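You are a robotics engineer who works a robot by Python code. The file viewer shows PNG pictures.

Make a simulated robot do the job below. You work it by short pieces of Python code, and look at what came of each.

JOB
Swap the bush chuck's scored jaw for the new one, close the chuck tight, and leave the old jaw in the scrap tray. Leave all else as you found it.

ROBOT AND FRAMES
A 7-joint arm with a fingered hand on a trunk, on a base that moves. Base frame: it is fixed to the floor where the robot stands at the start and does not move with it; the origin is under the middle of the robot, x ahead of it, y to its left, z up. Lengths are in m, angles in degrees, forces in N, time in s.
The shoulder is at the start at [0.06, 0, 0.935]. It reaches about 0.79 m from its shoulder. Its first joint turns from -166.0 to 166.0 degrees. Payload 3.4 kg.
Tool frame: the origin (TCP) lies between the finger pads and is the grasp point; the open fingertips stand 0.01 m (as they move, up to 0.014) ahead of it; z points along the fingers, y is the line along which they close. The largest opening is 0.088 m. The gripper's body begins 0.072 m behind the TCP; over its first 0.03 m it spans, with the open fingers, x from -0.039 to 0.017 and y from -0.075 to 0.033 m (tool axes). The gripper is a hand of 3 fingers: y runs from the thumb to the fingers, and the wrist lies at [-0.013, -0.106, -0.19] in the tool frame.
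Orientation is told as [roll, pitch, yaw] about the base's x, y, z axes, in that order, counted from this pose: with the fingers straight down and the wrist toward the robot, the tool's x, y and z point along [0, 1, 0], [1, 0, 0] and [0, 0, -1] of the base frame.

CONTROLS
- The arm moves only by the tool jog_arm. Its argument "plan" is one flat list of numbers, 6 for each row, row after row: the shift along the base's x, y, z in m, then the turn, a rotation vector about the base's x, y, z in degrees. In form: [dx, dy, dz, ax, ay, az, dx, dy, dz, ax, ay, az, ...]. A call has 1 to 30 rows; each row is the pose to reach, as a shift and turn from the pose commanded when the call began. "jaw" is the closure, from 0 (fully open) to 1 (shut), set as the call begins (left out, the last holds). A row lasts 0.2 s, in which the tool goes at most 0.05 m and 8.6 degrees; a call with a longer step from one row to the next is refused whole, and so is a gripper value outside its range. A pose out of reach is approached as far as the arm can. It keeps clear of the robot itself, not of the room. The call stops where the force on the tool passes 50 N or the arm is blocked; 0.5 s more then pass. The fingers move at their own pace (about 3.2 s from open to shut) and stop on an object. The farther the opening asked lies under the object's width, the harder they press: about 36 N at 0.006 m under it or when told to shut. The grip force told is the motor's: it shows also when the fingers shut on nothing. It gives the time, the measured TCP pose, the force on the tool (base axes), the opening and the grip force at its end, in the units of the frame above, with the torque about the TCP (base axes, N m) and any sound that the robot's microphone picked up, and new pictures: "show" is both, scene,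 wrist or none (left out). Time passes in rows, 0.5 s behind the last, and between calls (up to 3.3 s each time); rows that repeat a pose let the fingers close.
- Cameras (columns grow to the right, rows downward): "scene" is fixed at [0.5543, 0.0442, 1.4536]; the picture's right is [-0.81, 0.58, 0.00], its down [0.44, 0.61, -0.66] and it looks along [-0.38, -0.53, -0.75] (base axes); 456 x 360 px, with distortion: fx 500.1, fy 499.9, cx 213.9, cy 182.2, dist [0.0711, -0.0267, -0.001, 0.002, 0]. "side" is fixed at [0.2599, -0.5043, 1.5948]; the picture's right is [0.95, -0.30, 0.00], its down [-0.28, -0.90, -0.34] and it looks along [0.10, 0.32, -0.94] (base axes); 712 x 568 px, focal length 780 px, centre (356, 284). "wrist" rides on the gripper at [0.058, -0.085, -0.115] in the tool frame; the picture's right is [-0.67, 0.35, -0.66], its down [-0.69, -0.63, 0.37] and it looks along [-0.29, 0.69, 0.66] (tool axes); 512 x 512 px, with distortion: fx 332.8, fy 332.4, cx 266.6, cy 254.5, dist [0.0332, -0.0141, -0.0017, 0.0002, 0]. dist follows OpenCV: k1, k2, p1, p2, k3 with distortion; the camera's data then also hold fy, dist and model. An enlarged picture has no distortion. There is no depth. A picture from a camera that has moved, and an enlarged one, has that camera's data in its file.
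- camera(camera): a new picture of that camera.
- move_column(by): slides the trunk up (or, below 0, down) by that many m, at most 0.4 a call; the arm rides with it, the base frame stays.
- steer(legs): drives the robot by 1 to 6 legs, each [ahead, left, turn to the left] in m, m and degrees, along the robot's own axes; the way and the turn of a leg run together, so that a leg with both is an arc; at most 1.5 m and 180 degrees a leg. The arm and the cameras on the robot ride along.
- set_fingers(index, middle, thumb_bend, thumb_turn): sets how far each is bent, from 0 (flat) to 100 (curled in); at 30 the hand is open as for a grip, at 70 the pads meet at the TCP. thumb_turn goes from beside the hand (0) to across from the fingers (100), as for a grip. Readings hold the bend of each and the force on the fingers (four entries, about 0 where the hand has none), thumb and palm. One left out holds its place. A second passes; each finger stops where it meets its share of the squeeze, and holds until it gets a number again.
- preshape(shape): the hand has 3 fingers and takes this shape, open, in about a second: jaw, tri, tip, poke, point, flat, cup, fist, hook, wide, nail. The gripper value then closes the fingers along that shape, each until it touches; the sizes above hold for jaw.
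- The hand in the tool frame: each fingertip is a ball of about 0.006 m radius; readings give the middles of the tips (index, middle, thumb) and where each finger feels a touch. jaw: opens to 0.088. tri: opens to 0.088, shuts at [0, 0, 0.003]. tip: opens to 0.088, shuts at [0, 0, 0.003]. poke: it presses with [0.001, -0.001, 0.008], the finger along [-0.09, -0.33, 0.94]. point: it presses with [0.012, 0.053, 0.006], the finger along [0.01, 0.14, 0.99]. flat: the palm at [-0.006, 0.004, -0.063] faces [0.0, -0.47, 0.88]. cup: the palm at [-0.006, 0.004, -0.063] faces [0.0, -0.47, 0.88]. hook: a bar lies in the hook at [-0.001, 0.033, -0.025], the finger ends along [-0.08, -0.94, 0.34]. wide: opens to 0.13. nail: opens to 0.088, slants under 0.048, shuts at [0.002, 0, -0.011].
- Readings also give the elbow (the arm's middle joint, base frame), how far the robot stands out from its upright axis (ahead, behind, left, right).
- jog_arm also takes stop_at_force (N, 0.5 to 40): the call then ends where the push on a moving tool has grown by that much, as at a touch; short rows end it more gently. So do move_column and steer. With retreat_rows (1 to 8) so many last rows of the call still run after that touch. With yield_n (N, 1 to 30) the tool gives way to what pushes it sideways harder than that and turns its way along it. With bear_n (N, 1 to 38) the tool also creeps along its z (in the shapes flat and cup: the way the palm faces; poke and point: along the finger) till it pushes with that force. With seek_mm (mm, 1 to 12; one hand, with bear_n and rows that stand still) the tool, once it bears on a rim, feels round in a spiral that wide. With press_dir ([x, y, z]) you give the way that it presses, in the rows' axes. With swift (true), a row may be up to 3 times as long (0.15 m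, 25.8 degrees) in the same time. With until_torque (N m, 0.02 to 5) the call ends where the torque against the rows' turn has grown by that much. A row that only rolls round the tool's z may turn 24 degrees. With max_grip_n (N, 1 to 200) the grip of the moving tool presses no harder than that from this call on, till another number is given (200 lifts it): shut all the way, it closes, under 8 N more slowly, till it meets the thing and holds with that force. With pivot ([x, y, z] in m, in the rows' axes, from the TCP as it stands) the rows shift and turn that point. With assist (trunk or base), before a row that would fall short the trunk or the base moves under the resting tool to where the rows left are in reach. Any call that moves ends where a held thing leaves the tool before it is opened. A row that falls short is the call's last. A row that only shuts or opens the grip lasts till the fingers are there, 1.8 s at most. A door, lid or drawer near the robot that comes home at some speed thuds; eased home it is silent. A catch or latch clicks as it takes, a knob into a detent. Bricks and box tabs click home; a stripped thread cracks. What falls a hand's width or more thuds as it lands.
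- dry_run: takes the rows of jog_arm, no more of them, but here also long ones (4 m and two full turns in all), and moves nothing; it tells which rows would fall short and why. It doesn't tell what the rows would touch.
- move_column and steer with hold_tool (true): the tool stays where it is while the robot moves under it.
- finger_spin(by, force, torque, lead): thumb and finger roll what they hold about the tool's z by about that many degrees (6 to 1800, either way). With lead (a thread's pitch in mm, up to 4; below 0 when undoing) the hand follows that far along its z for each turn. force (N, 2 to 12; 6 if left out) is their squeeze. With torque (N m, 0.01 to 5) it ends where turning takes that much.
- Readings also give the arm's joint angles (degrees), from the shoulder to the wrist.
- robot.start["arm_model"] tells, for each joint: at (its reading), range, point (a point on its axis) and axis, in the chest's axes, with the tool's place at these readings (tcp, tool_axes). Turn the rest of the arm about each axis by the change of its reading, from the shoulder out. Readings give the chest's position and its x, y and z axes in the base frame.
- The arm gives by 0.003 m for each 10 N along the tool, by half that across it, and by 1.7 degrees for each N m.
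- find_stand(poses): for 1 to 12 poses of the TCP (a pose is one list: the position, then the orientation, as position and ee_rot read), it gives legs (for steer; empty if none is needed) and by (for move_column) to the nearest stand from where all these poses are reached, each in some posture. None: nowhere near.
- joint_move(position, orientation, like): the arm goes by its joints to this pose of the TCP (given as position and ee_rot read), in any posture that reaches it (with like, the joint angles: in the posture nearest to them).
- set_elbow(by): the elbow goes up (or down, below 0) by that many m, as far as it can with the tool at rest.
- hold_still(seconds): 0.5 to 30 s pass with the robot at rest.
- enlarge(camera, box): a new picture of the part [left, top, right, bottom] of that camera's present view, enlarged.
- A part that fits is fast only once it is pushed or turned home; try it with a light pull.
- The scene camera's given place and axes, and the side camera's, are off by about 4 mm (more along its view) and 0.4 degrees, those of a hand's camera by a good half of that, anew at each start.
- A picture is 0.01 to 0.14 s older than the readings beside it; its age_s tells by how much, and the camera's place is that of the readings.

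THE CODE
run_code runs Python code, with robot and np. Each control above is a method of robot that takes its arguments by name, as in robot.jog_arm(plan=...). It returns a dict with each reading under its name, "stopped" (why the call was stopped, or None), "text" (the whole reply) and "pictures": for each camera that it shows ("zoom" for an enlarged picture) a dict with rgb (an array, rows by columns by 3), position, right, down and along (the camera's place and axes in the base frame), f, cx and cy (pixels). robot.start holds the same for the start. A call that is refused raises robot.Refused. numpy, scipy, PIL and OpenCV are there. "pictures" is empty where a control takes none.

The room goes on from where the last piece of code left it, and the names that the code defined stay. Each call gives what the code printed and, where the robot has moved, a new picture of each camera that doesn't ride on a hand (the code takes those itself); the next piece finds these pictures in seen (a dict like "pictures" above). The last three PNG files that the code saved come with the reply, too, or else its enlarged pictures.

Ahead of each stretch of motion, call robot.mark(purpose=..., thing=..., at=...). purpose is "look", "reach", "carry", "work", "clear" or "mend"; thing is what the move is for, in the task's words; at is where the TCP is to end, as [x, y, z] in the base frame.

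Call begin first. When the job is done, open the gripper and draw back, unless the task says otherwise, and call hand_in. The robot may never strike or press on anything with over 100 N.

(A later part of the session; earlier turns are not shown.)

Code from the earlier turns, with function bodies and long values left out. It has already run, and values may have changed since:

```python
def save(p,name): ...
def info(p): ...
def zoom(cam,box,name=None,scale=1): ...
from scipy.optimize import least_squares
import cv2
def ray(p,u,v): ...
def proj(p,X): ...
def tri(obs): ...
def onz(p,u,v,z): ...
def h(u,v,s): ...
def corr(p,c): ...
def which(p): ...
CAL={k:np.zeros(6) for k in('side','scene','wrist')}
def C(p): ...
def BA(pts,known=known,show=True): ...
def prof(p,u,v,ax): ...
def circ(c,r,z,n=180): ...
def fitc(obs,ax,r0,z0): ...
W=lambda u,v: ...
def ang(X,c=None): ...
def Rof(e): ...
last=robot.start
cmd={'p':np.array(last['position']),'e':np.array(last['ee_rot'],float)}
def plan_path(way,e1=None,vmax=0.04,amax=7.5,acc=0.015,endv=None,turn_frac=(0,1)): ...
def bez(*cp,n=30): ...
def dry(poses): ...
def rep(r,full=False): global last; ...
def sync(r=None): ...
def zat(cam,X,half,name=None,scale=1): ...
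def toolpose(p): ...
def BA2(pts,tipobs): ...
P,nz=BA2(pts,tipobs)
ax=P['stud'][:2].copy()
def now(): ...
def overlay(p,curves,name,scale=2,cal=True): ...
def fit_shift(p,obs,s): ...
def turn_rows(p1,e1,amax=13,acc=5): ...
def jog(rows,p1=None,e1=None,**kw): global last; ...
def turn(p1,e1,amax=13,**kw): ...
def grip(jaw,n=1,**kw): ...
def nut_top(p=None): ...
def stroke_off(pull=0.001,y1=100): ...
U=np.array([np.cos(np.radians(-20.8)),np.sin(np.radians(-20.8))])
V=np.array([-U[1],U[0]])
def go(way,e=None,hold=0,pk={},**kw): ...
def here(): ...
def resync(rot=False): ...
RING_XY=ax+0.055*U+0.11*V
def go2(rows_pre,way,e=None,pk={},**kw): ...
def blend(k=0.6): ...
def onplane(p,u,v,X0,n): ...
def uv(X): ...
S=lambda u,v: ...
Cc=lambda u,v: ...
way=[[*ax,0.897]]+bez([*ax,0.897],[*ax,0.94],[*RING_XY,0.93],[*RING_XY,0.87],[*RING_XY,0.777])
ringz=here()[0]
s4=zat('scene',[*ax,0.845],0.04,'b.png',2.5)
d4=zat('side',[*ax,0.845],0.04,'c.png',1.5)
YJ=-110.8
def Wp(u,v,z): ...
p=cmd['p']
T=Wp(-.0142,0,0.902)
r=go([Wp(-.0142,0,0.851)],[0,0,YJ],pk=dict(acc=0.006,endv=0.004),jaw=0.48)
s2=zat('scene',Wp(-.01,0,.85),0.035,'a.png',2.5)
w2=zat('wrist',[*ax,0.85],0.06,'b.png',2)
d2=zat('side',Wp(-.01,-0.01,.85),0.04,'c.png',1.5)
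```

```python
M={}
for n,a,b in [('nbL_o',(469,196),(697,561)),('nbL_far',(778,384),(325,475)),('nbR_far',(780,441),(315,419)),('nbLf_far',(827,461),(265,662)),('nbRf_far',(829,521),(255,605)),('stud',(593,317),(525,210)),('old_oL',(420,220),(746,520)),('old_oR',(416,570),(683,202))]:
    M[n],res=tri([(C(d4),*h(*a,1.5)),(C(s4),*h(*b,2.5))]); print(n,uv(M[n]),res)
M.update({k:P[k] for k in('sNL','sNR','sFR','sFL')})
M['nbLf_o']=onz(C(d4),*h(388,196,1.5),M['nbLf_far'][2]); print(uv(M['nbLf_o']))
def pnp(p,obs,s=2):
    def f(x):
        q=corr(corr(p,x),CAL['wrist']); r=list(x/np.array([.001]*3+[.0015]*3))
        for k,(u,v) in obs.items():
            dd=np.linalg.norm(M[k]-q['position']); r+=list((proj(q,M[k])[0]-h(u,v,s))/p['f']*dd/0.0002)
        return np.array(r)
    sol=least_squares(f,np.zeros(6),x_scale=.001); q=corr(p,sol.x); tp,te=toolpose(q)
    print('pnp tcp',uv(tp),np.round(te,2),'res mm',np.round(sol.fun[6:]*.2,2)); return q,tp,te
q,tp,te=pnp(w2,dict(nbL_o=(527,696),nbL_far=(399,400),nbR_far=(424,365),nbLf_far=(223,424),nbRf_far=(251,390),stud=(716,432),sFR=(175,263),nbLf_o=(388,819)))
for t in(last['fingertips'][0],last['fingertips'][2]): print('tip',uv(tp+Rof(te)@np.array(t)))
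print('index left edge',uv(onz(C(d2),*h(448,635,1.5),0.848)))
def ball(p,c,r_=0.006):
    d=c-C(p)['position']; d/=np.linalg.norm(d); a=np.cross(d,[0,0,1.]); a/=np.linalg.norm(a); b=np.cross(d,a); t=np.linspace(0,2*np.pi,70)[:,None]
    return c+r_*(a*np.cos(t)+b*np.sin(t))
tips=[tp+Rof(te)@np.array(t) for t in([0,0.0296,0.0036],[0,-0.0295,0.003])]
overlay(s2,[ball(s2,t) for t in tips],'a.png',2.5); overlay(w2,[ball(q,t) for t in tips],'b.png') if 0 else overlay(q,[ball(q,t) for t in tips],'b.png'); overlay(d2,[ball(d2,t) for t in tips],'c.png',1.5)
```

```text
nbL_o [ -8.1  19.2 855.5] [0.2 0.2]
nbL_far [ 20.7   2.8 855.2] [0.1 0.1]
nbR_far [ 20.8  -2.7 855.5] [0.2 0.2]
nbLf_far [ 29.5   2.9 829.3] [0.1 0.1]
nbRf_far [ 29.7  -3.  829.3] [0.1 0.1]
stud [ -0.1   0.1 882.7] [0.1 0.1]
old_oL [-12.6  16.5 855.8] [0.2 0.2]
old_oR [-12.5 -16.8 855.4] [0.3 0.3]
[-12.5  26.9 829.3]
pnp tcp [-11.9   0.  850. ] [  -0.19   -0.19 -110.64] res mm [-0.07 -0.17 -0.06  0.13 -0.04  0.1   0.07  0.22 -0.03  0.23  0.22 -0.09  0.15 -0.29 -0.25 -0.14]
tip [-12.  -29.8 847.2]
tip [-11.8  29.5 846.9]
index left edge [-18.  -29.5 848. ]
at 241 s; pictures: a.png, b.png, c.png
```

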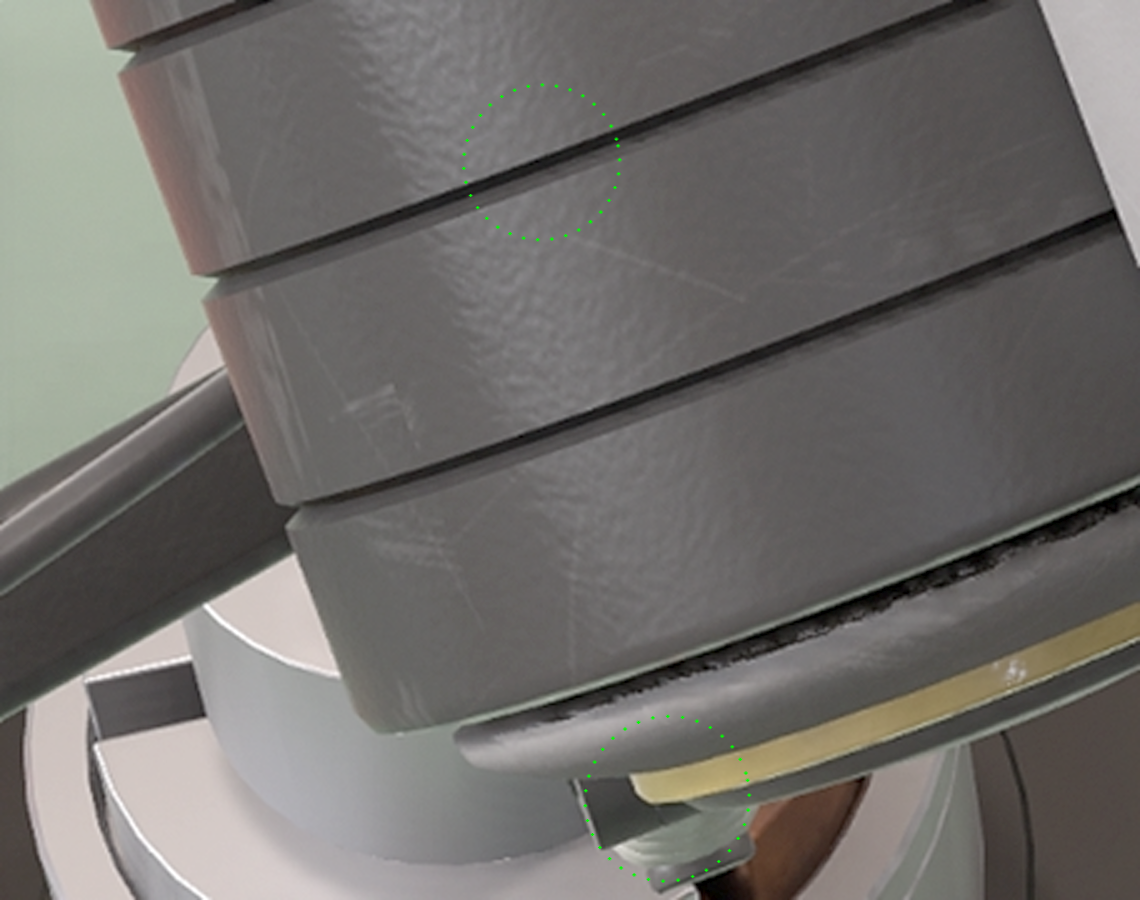

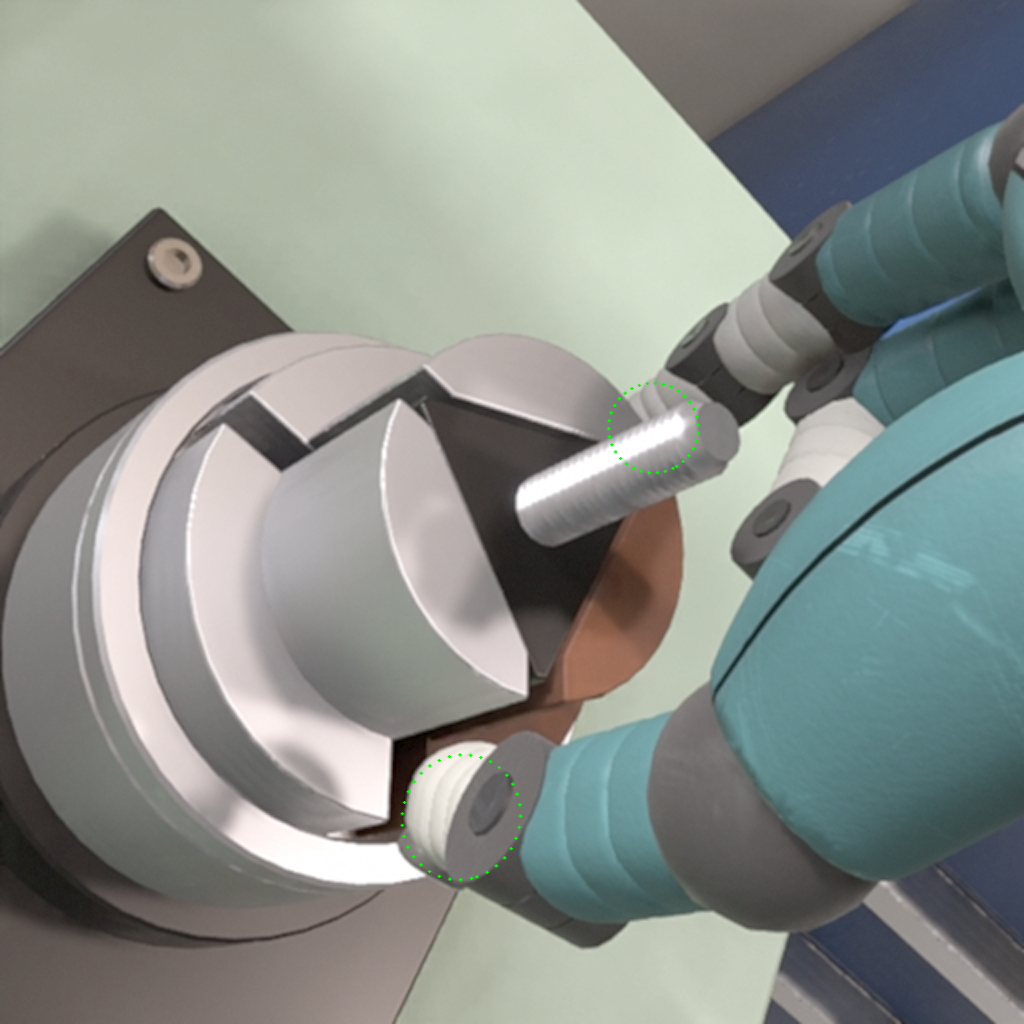

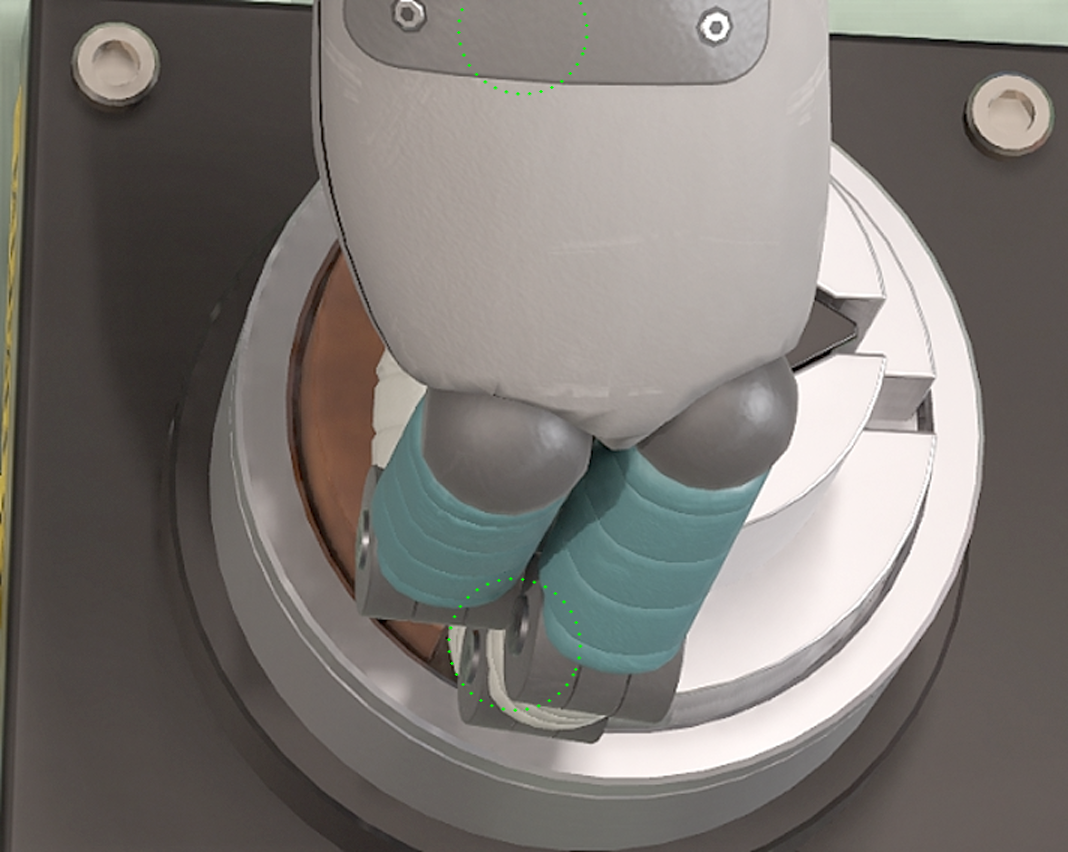

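```python
REF=(w2,dict(nbL_o=(527,696),nbL_far=(399,400),nbR_far=(424,365),nbLf_far=(223,424),nbRf_far=(251,390),stud=(716,432),sFR=(175,263),nbLf_o=(388,819)))
def track(p,ref=None):
    p0,obs=ref or REF; out={}
    g0=cv2.cvtColor(p0['rgb'],cv2.COLOR_RGB2GRAY).astype(np.float32); g1=cv2.cvtColor(p['rgb'],cv2.COLOR_RGB2GRAY).astype(np.float32)
    for k,(u,v) in obs.items():
        X=M[k]+np.array([[0,0,0],[.003,0,0],[0,.003,0]])
        a=proj(C(p0),X); b=proj(C(p),X); a=a-a[0]+h(u,v,2)
        R_=20 if k in('stud','sFR') else 11; Sx=18
        A=cv2.getAffineTransform(np.float32(a),np.float32(b-b[0]+R_))
        T=cv2.warpAffine(g0,A,(2*R_+1,2*R_+1))
        if not(R_<b[0][0]<511-R_ and R_<b[0][1]<511-R_): continue
        I=cv2.getRectSubPix(g1,(2*(R_+Sx)+1,)*2,tuple(map(float,b[0])))
        m=cv2.matchTemplate(I,T,cv2.TM_CCOEFF_NORMED); m=cv2.resize(m,None,fx=5,fy=5,interpolation=cv2.INTER_CUBIC)
        _,mx,_,loc=cv2.minMaxLoc(m)
        if mx>0.85: out[k]=tuple((b[0]+(np.array(loc)+.5)/5-.5-Sx+.5)*2-.5)
    return out
def locate(name='b.png'):
    p=zat('wrist',[*ax,0.85],0.06,name,2); o=track(p); print(list(o)); return pnp(p,o)
cmd['p']=tp.copy()
r=go([Wp(-.0144,0,0.850)],pk=dict(acc=0.002),jaw=0.55)
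q,tp,te=locate()
d2=zat('side',Wp(-.01,-0.01,.85),0.04,'c.png',1.5)
```

```text
t: 241.5 | position: [0.4116, -0.3352, 0.8514] | ee_rot: [-0.3, -0.1, -110.5] | contact_force: [0.6, -0.6, -0.1] | wrist_torque: [-0.02, 0.01, 0.0] | grip_width: 0.0391 | finger_force: 0.0 | bend: [52.0, 93.0, 53.0, 100.0] | finger forces: [0.0, 0.0, 0.1, 0.1, 0.0, 0.1] | fingertips: [[-0.0006, 0.0252, 0.0033], [-0.0085, -0.0026, -0.0394], [0.0005, -0.0258, 0.0026]] | joints allow a turn about the tool's z of: [120.0, -50.0]
['nbL_o', 'nbL_far', 'nbR_far', 'nbLf_far', 'nbRf_far', 'sFR', 'nbLf_o']
pnp tcp [-14.6  -0.2 849.5] [  -0.2    -0.21 -110.57] res mm [ 0.02 -0.15  0.    0.06  0.04  0.11  0.02  0.11 -0.13  0.12  0.3  -0.23 -0.3  -0.01]
at 242 s; pictures: scene, side, b.png, c.png
```

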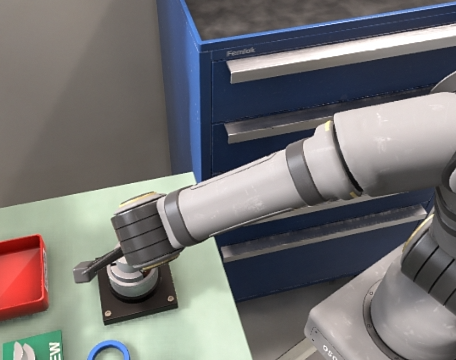

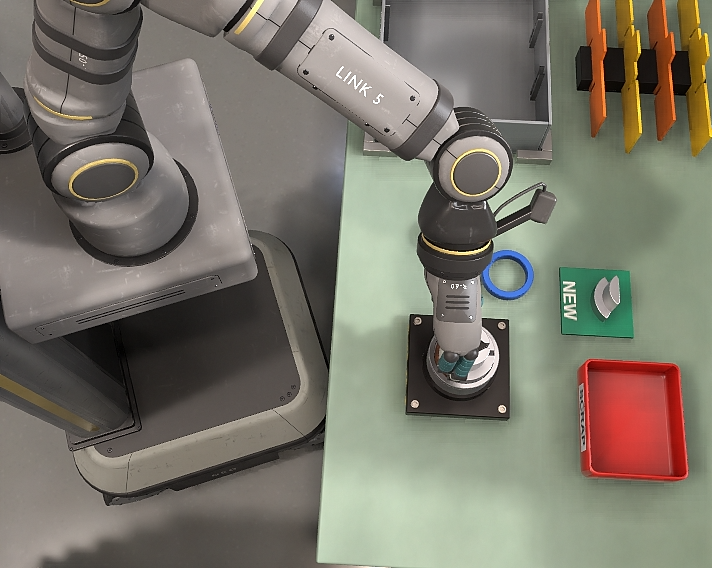

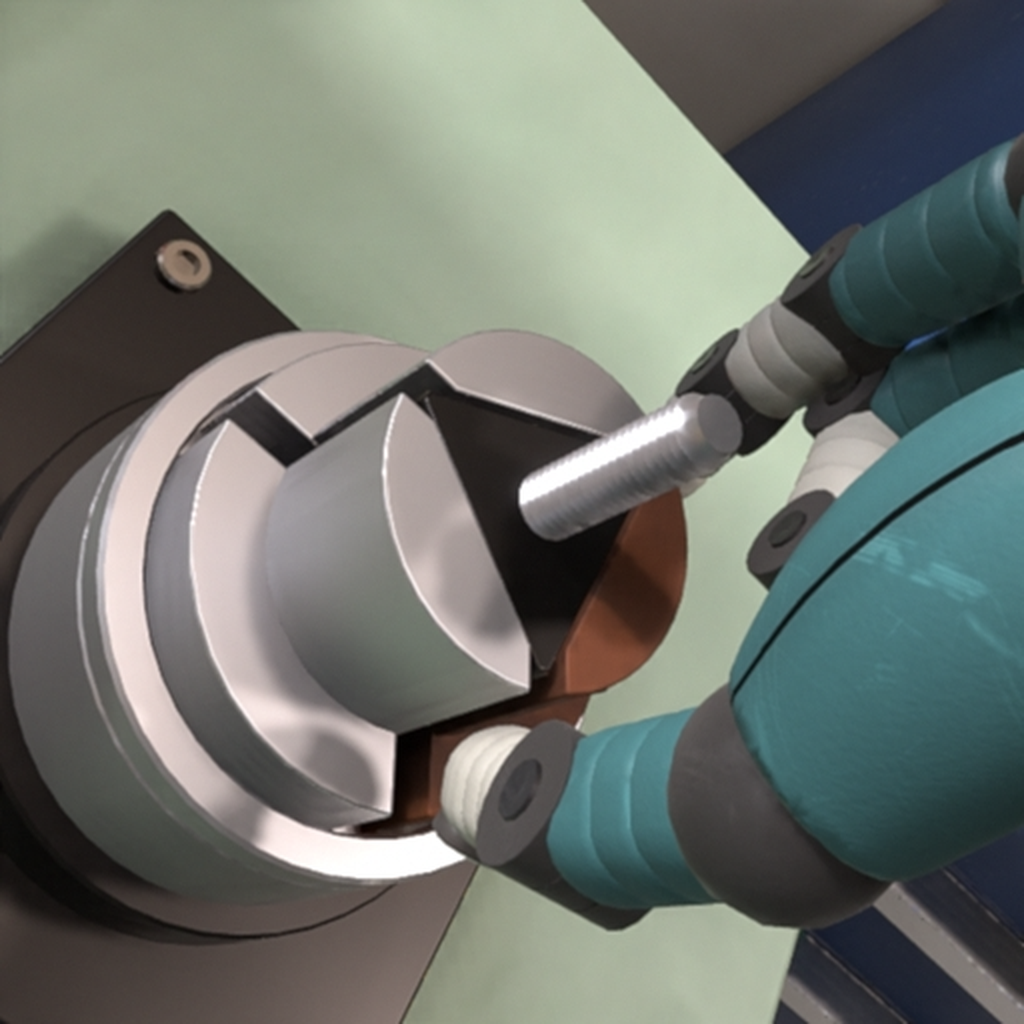

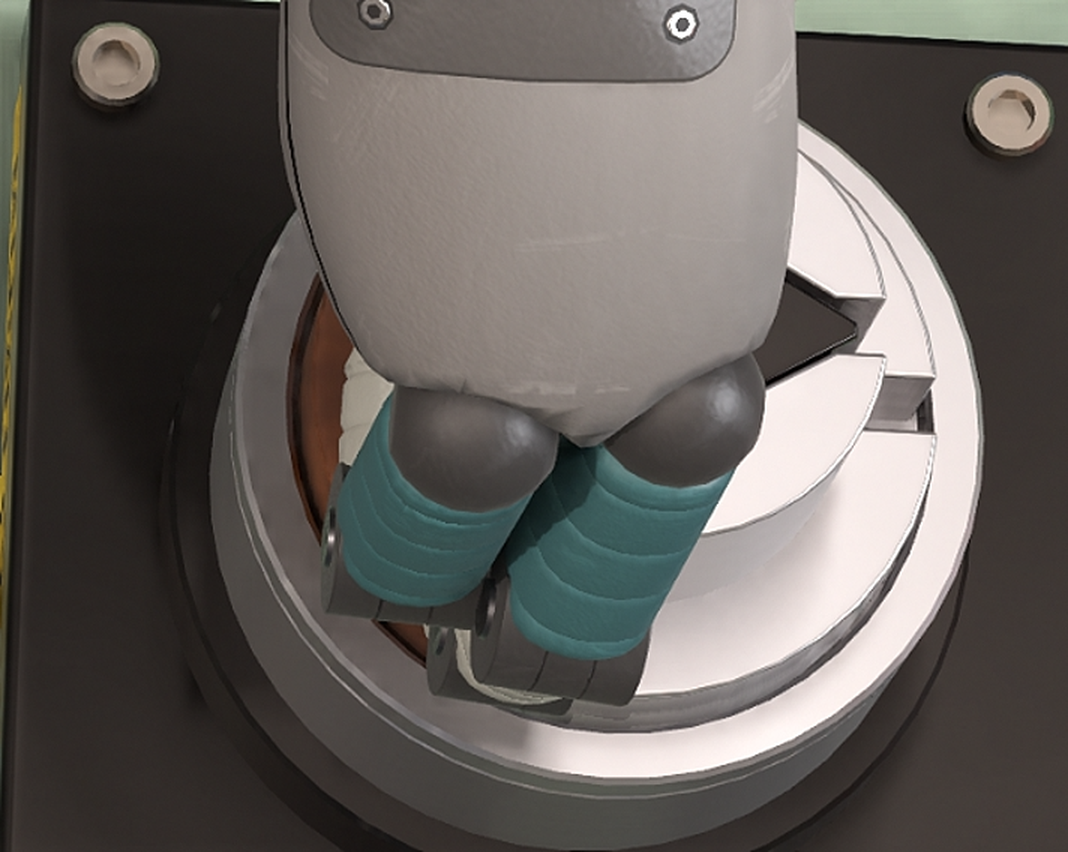

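```python
r=grip(1.0,max_grip_n=8); rep(r)
q,tp,te=locate()
d2=zat('side',Wp(-.01,-0.01,.85),0.04,'c.png',1.5)
```

```text
t: 242.9 | position: [0.4101, -0.3353, 0.8505] | ee_rot: [-0.4, -0.1, -110.6] | contact_force: [-2.0, 1.8, -0.6] | mean force: [-0.61, 0.75, 0.26] | wrist_torque: [-0.02, 0.03, -0.02] | grip_width: 0.0281 | finger_force: 8.6 | bend: [58.0, 96.0, 57.0, 100.0] | finger forces: [4.2, 0.0, 0.0, 0.0, 4.9, 0.0] | fingertips: [[-0.0001, 0.0188, 0.0037], [-0.008, -0.0028, -0.044], [-0.0011, -0.0194, 0.0022]] | touch: [[0.0031, 0.0163, 0.0037], -, [0.0017, -0.0161, 0.0019]] | joints allow a turn about the tool's z of: [120.0, -50.0]
['nbL_far', 'nbR_far', 'nbLf_far', 'nbRf_far', 'sFR']
pnp tcp [-15.3   0.3 849.8] [  -0.22   -0.19 -110.59] res mm [-0.09  0.07 -0.09  0.08  0.03  0.07 -0.16  0.13  0.26 -0.34]
at 243 s; pictures: scene, side, b.png, c.png
```

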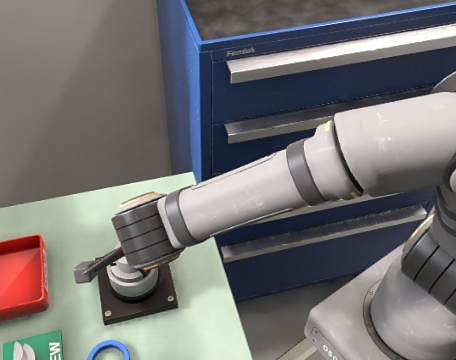

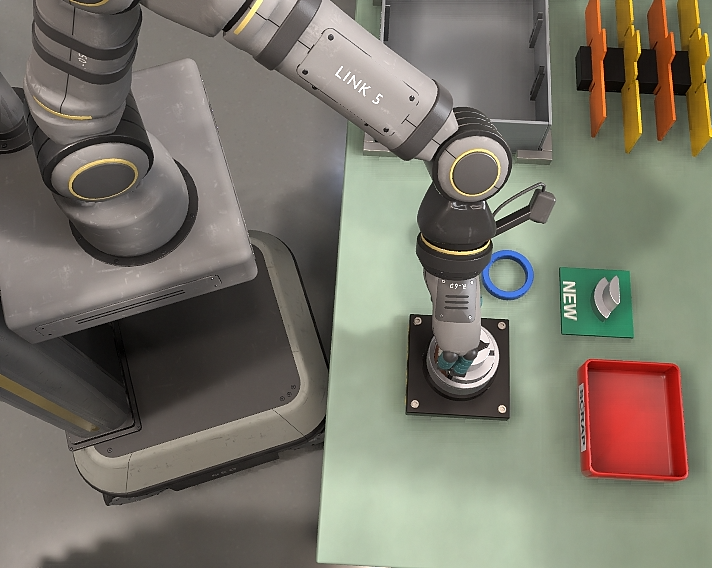

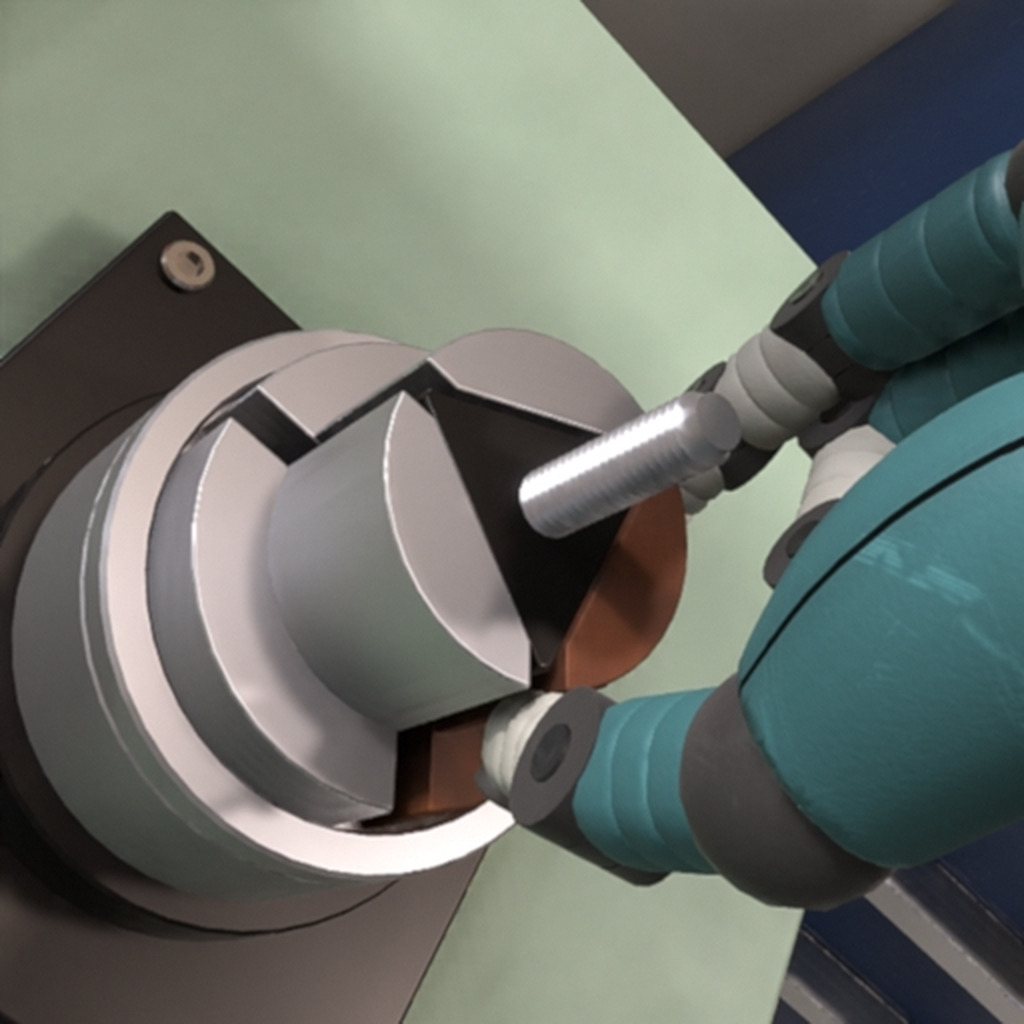

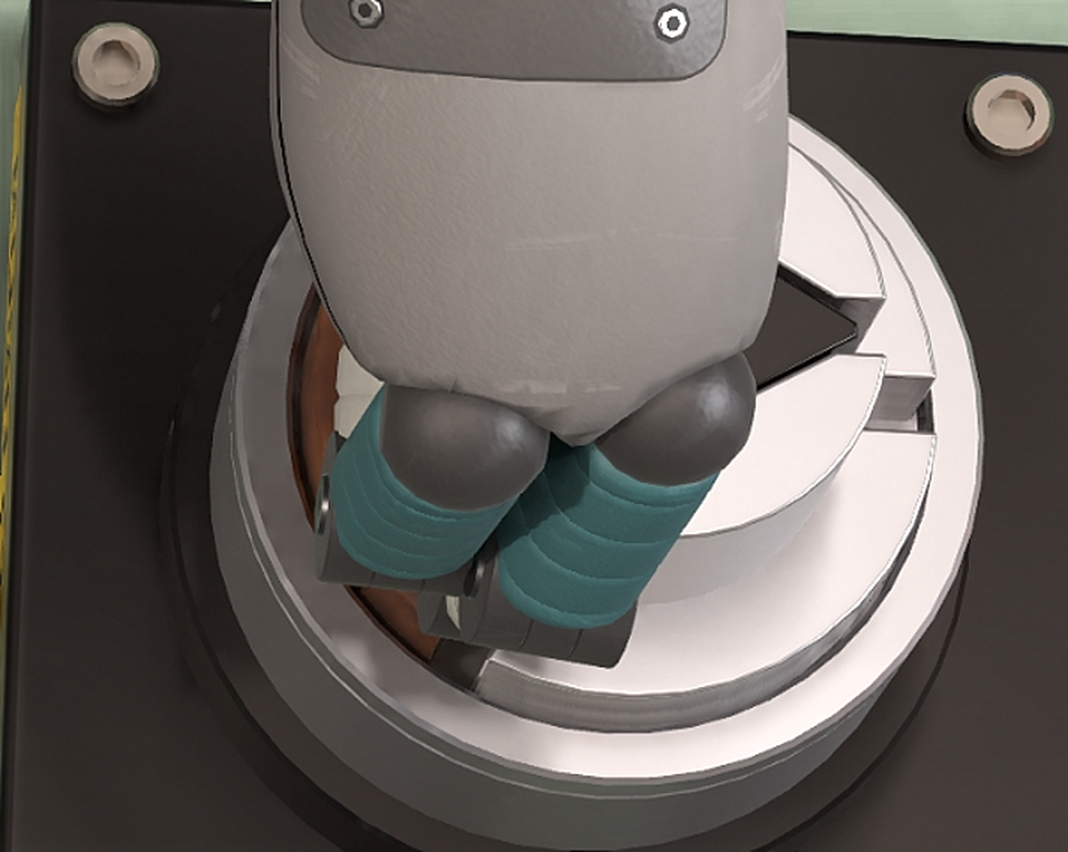

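```python
d2=zat('side',Wp(-.01,-0.01,.85),0.04,'a.png',1.5)
q,tp,te=locate()
```

```text
['nbL_far', 'nbR_far', 'nbLf_far', 'nbRf_far', 'sFR']
pnp tcp [-15.3   0.3 849.8] [  -0.22   -0.19 -110.59] res mm [-0.09  0.07 -0.09  0.08  0.03  0.07 -0.16  0.13  0.26 -0.34]
at 243 s; pictures: a.png, b.png
```

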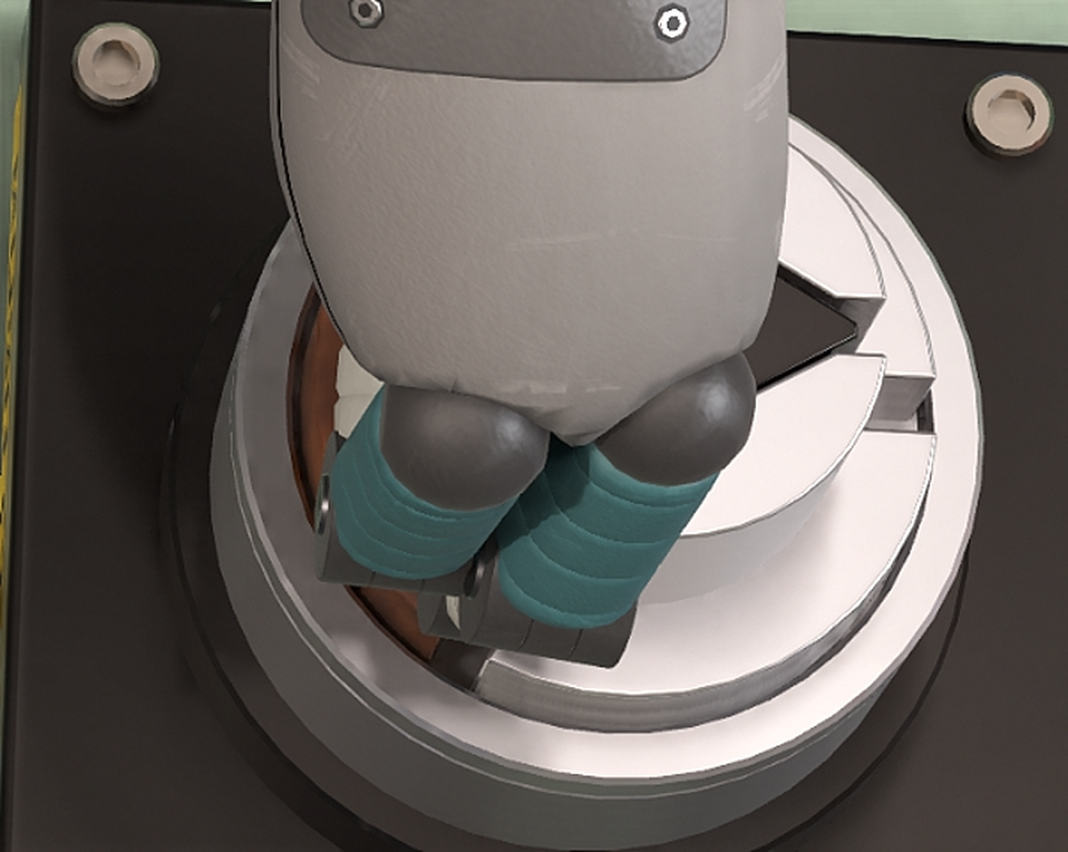

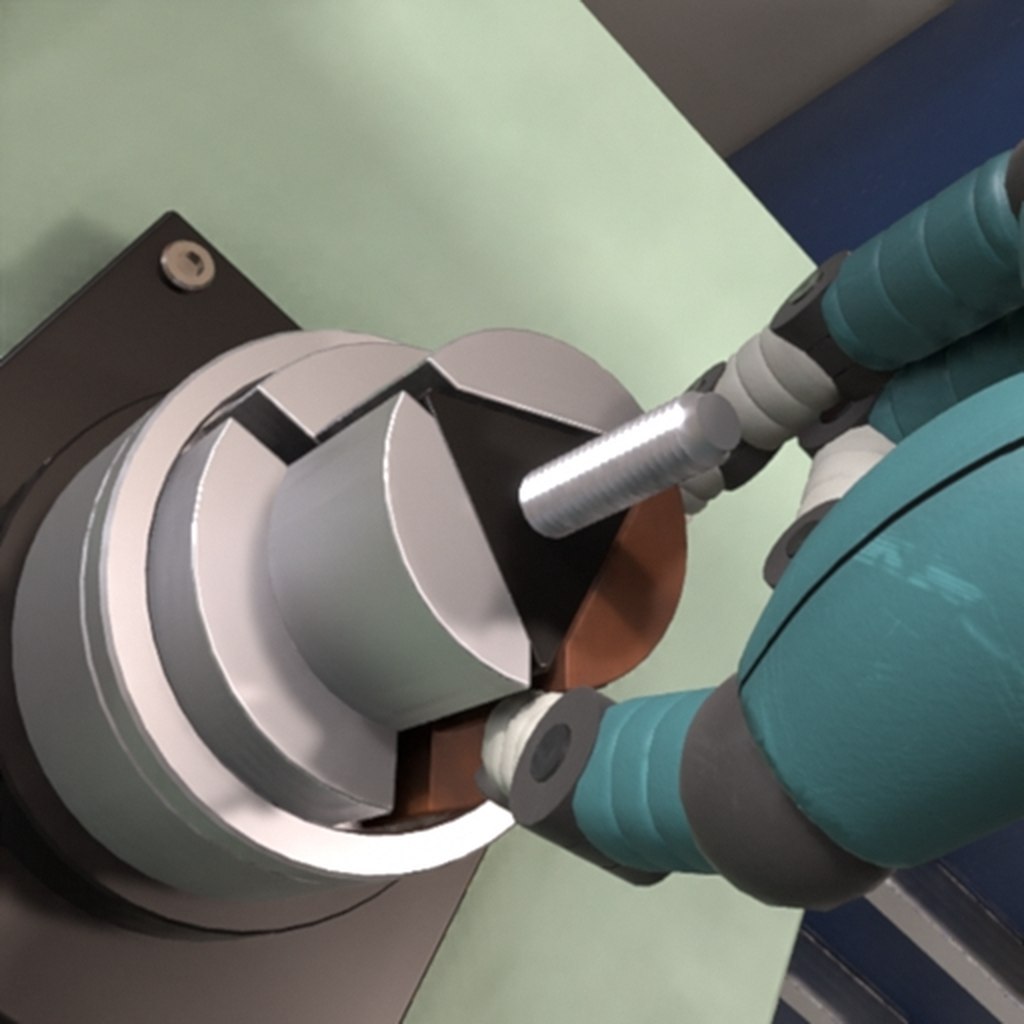

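```python
TRAY=np.array([0.577,-0.450])
robot.mark(purpose='carry',thing="the scored jaw",at=[*map(float,TRAY),0.80])
r=go([Wp(-.0155,0,0.853),Wp(-.0165,0,0.858)],pk=dict(acc=0.002,vmax=0.003))
q,tp,te=locate()
d2=zat('side',Wp(-.01,-0.01,.85),0.04,'c.png',1.5)
```

```text
t: 244.3 | position: [0.4058, -0.3341, 0.8572] | ee_rot: [-0.4, -0.1, -110.6] | contact_force: [-6.8, 1.8, -2.7] | wrist_torque: [0.02, 0.02, 0.0] | grip_width: 0.0165 | finger_force: 8.2 | bend: [64.0, 100.0, 63.0, 100.0] | finger forces: [5.2, 0.0, 0.0, 0.0, 4.9, 0.1] | fingertips: [[-0.0003, 0.0136, 0.0031], [-0.0069, -0.0023, -0.0491], [-0.0008, -0.0126, 0.0018]] | touch: [[0.0027, 0.0113, 0.0038], -, [0.0036, -0.0095, 0.0021]] | joints allow a turn about the tool's z of: [120.0, -50.0]
['nbL_o', 'nbL_far', 'nbR_far', 'nbLf_far', 'nbRf_far', 'sFR', 'nbLf_o']
pnp tcp [-20.2   0.  856.1] [  -0.45   -0.17 -110.74] res mm [ 0.17 -0.15  0.    0.08 -0.01  0.08 -0.1   0.08 -0.17  0.13  0.28 -0.22 -0.19  0.02]
at 244 s; pictures: scene, side, b.png, c.png
```

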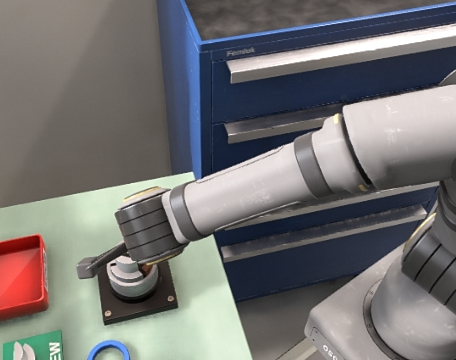

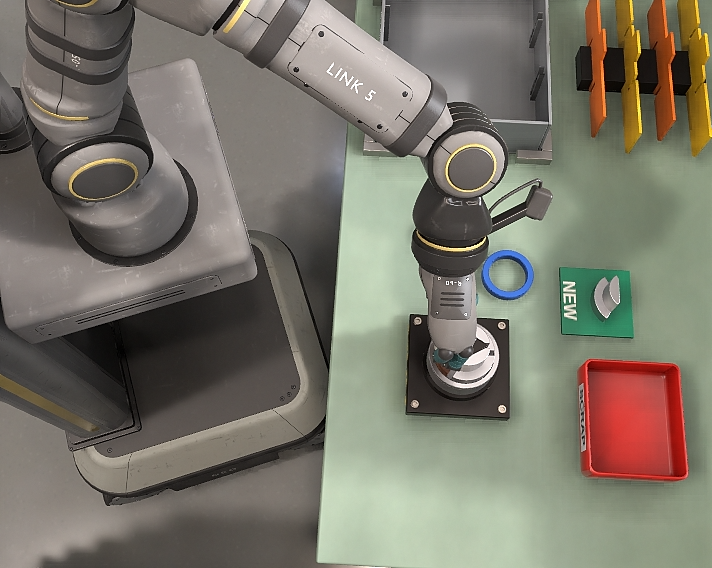

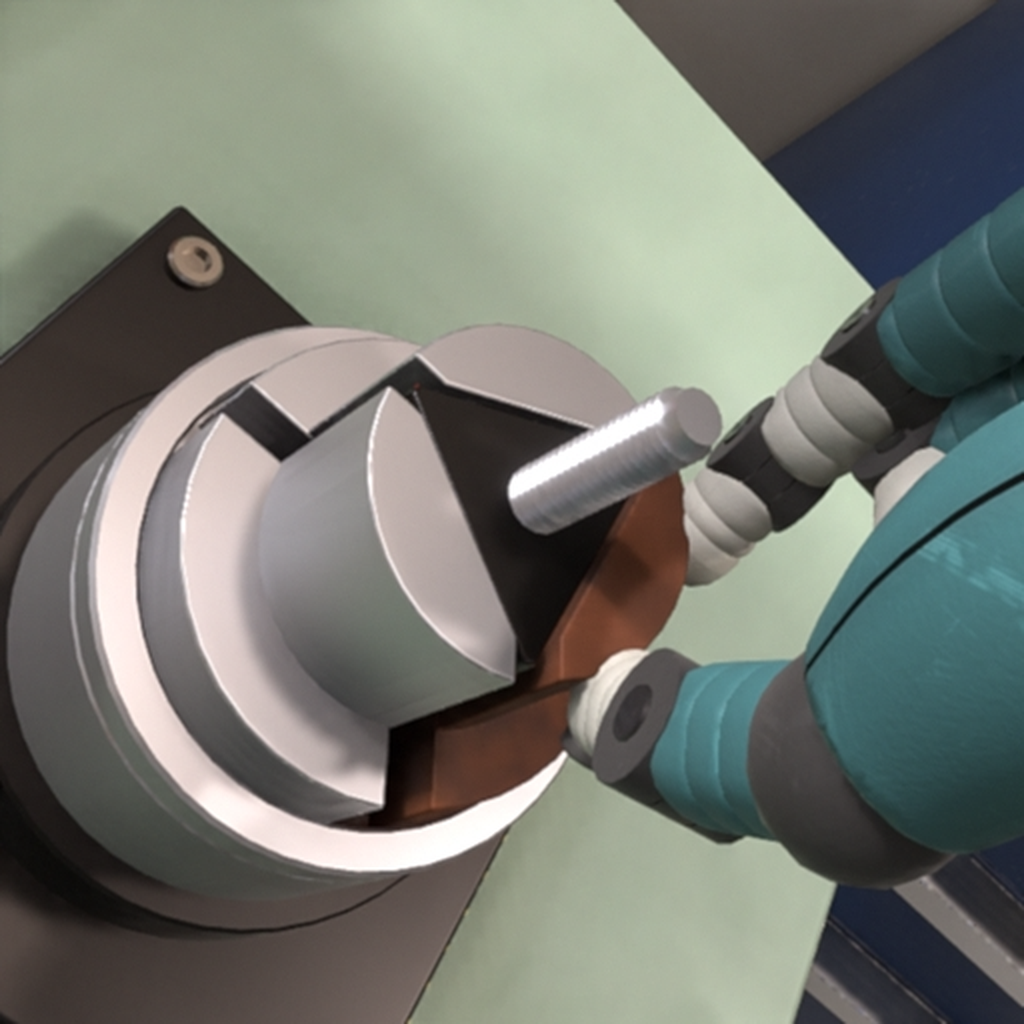

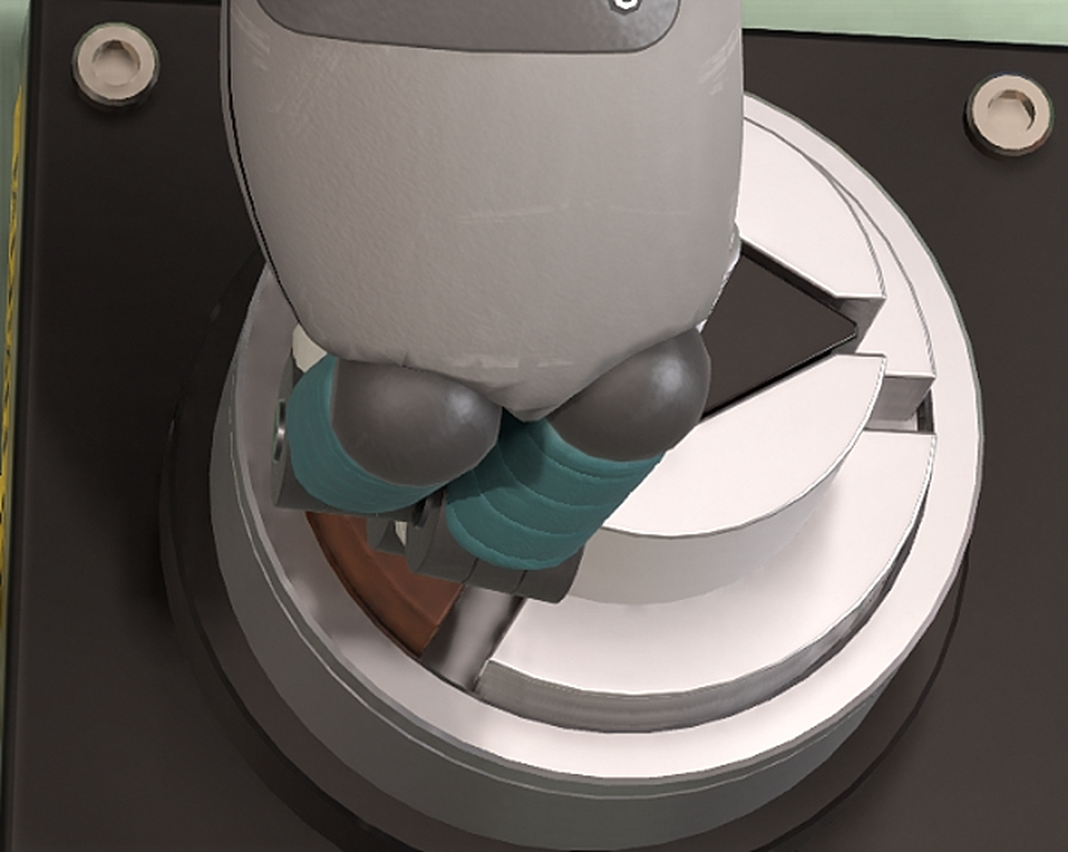

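```python
robot.mark(purpose='mend',thing="the scored jaw",at=[float(x) for x in Wp(-.013,0,0.850)])
r=grip(0.5); rep(r)
r=go([Wp(-.0135,0,0.850)],pk=dict(acc=0.003))
q,tp,te=locate()
d2=zat('side',Wp(-.01,-0.01,.85),0.04,'c.png',1.5)
overlay(q,[np.array([M['old_oL'],Wp(-.0103,.0129,.8555),Wp(-.017,.0243,.8293)])],'a.png')
```

```text
t: 246.1 | position: [0.4063, -0.3344, 0.8571] | ee_rot: [-0.4, -0.1, -110.6] | contact_force: [-0.3, 0.1, 0.3] | mean force: [-2.21, 0.42, -0.25] | wrist_torque: [0.0, 0.02, -0.03] | grip_width: 0.0439 | finger_force: 0.1 | bend: [50.0, 93.0, 50.0, 100.0] | finger forces: [0.1, 0.0, 0.1, 0.0, 0.0, 0.0] | fingertips: [[-0.0005, 0.0289, 0.0032], [-0.007, -0.0036, -0.0398], [-0.0001, -0.0286, 0.0019]] | joints allow a turn about the tool's z of: [120.0, -50.0]
t: 247.1 | position: [0.4121, -0.3354, 0.8503] | ee_rot: [-0.4, -0.1, -110.6] | contact_force: [0.5, -0.1, 0.2] | wrist_torque: [-0.01, 0.03, -0.02] | grip_width: 0.0442 | finger_force: 0.1 | bend: [50.0, 93.0, 50.0, 100.0] | finger forces: [0.0, 0.0, 0.1, 0.0, 0.0, 0.1] | fingertips: [[-0.0005, 0.0289, 0.0032], [-0.007, -0.0036, -0.0398], [-0.0001, -0.0286, 0.0019]] | joints allow a turn about the tool's z of: [120.0, -50.0]
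['nbL_o', 'nbL_far', 'nbR_far', 'nbLf_far', 'nbRf_far', 'sFR', 'nbLf_o']
pnp tcp [-13.8  -0.1 849.1] [  -0.43   -0.17 -110.76] res mm [ 0.01 -0.17 -0.01  0.11  0.05  0.1   0.03  0.19 -0.09  0.18  0.22 -0.37 -0.26 -0.03]
at 247 s; pictures: scene, side, b.png, c.png, a.png
```

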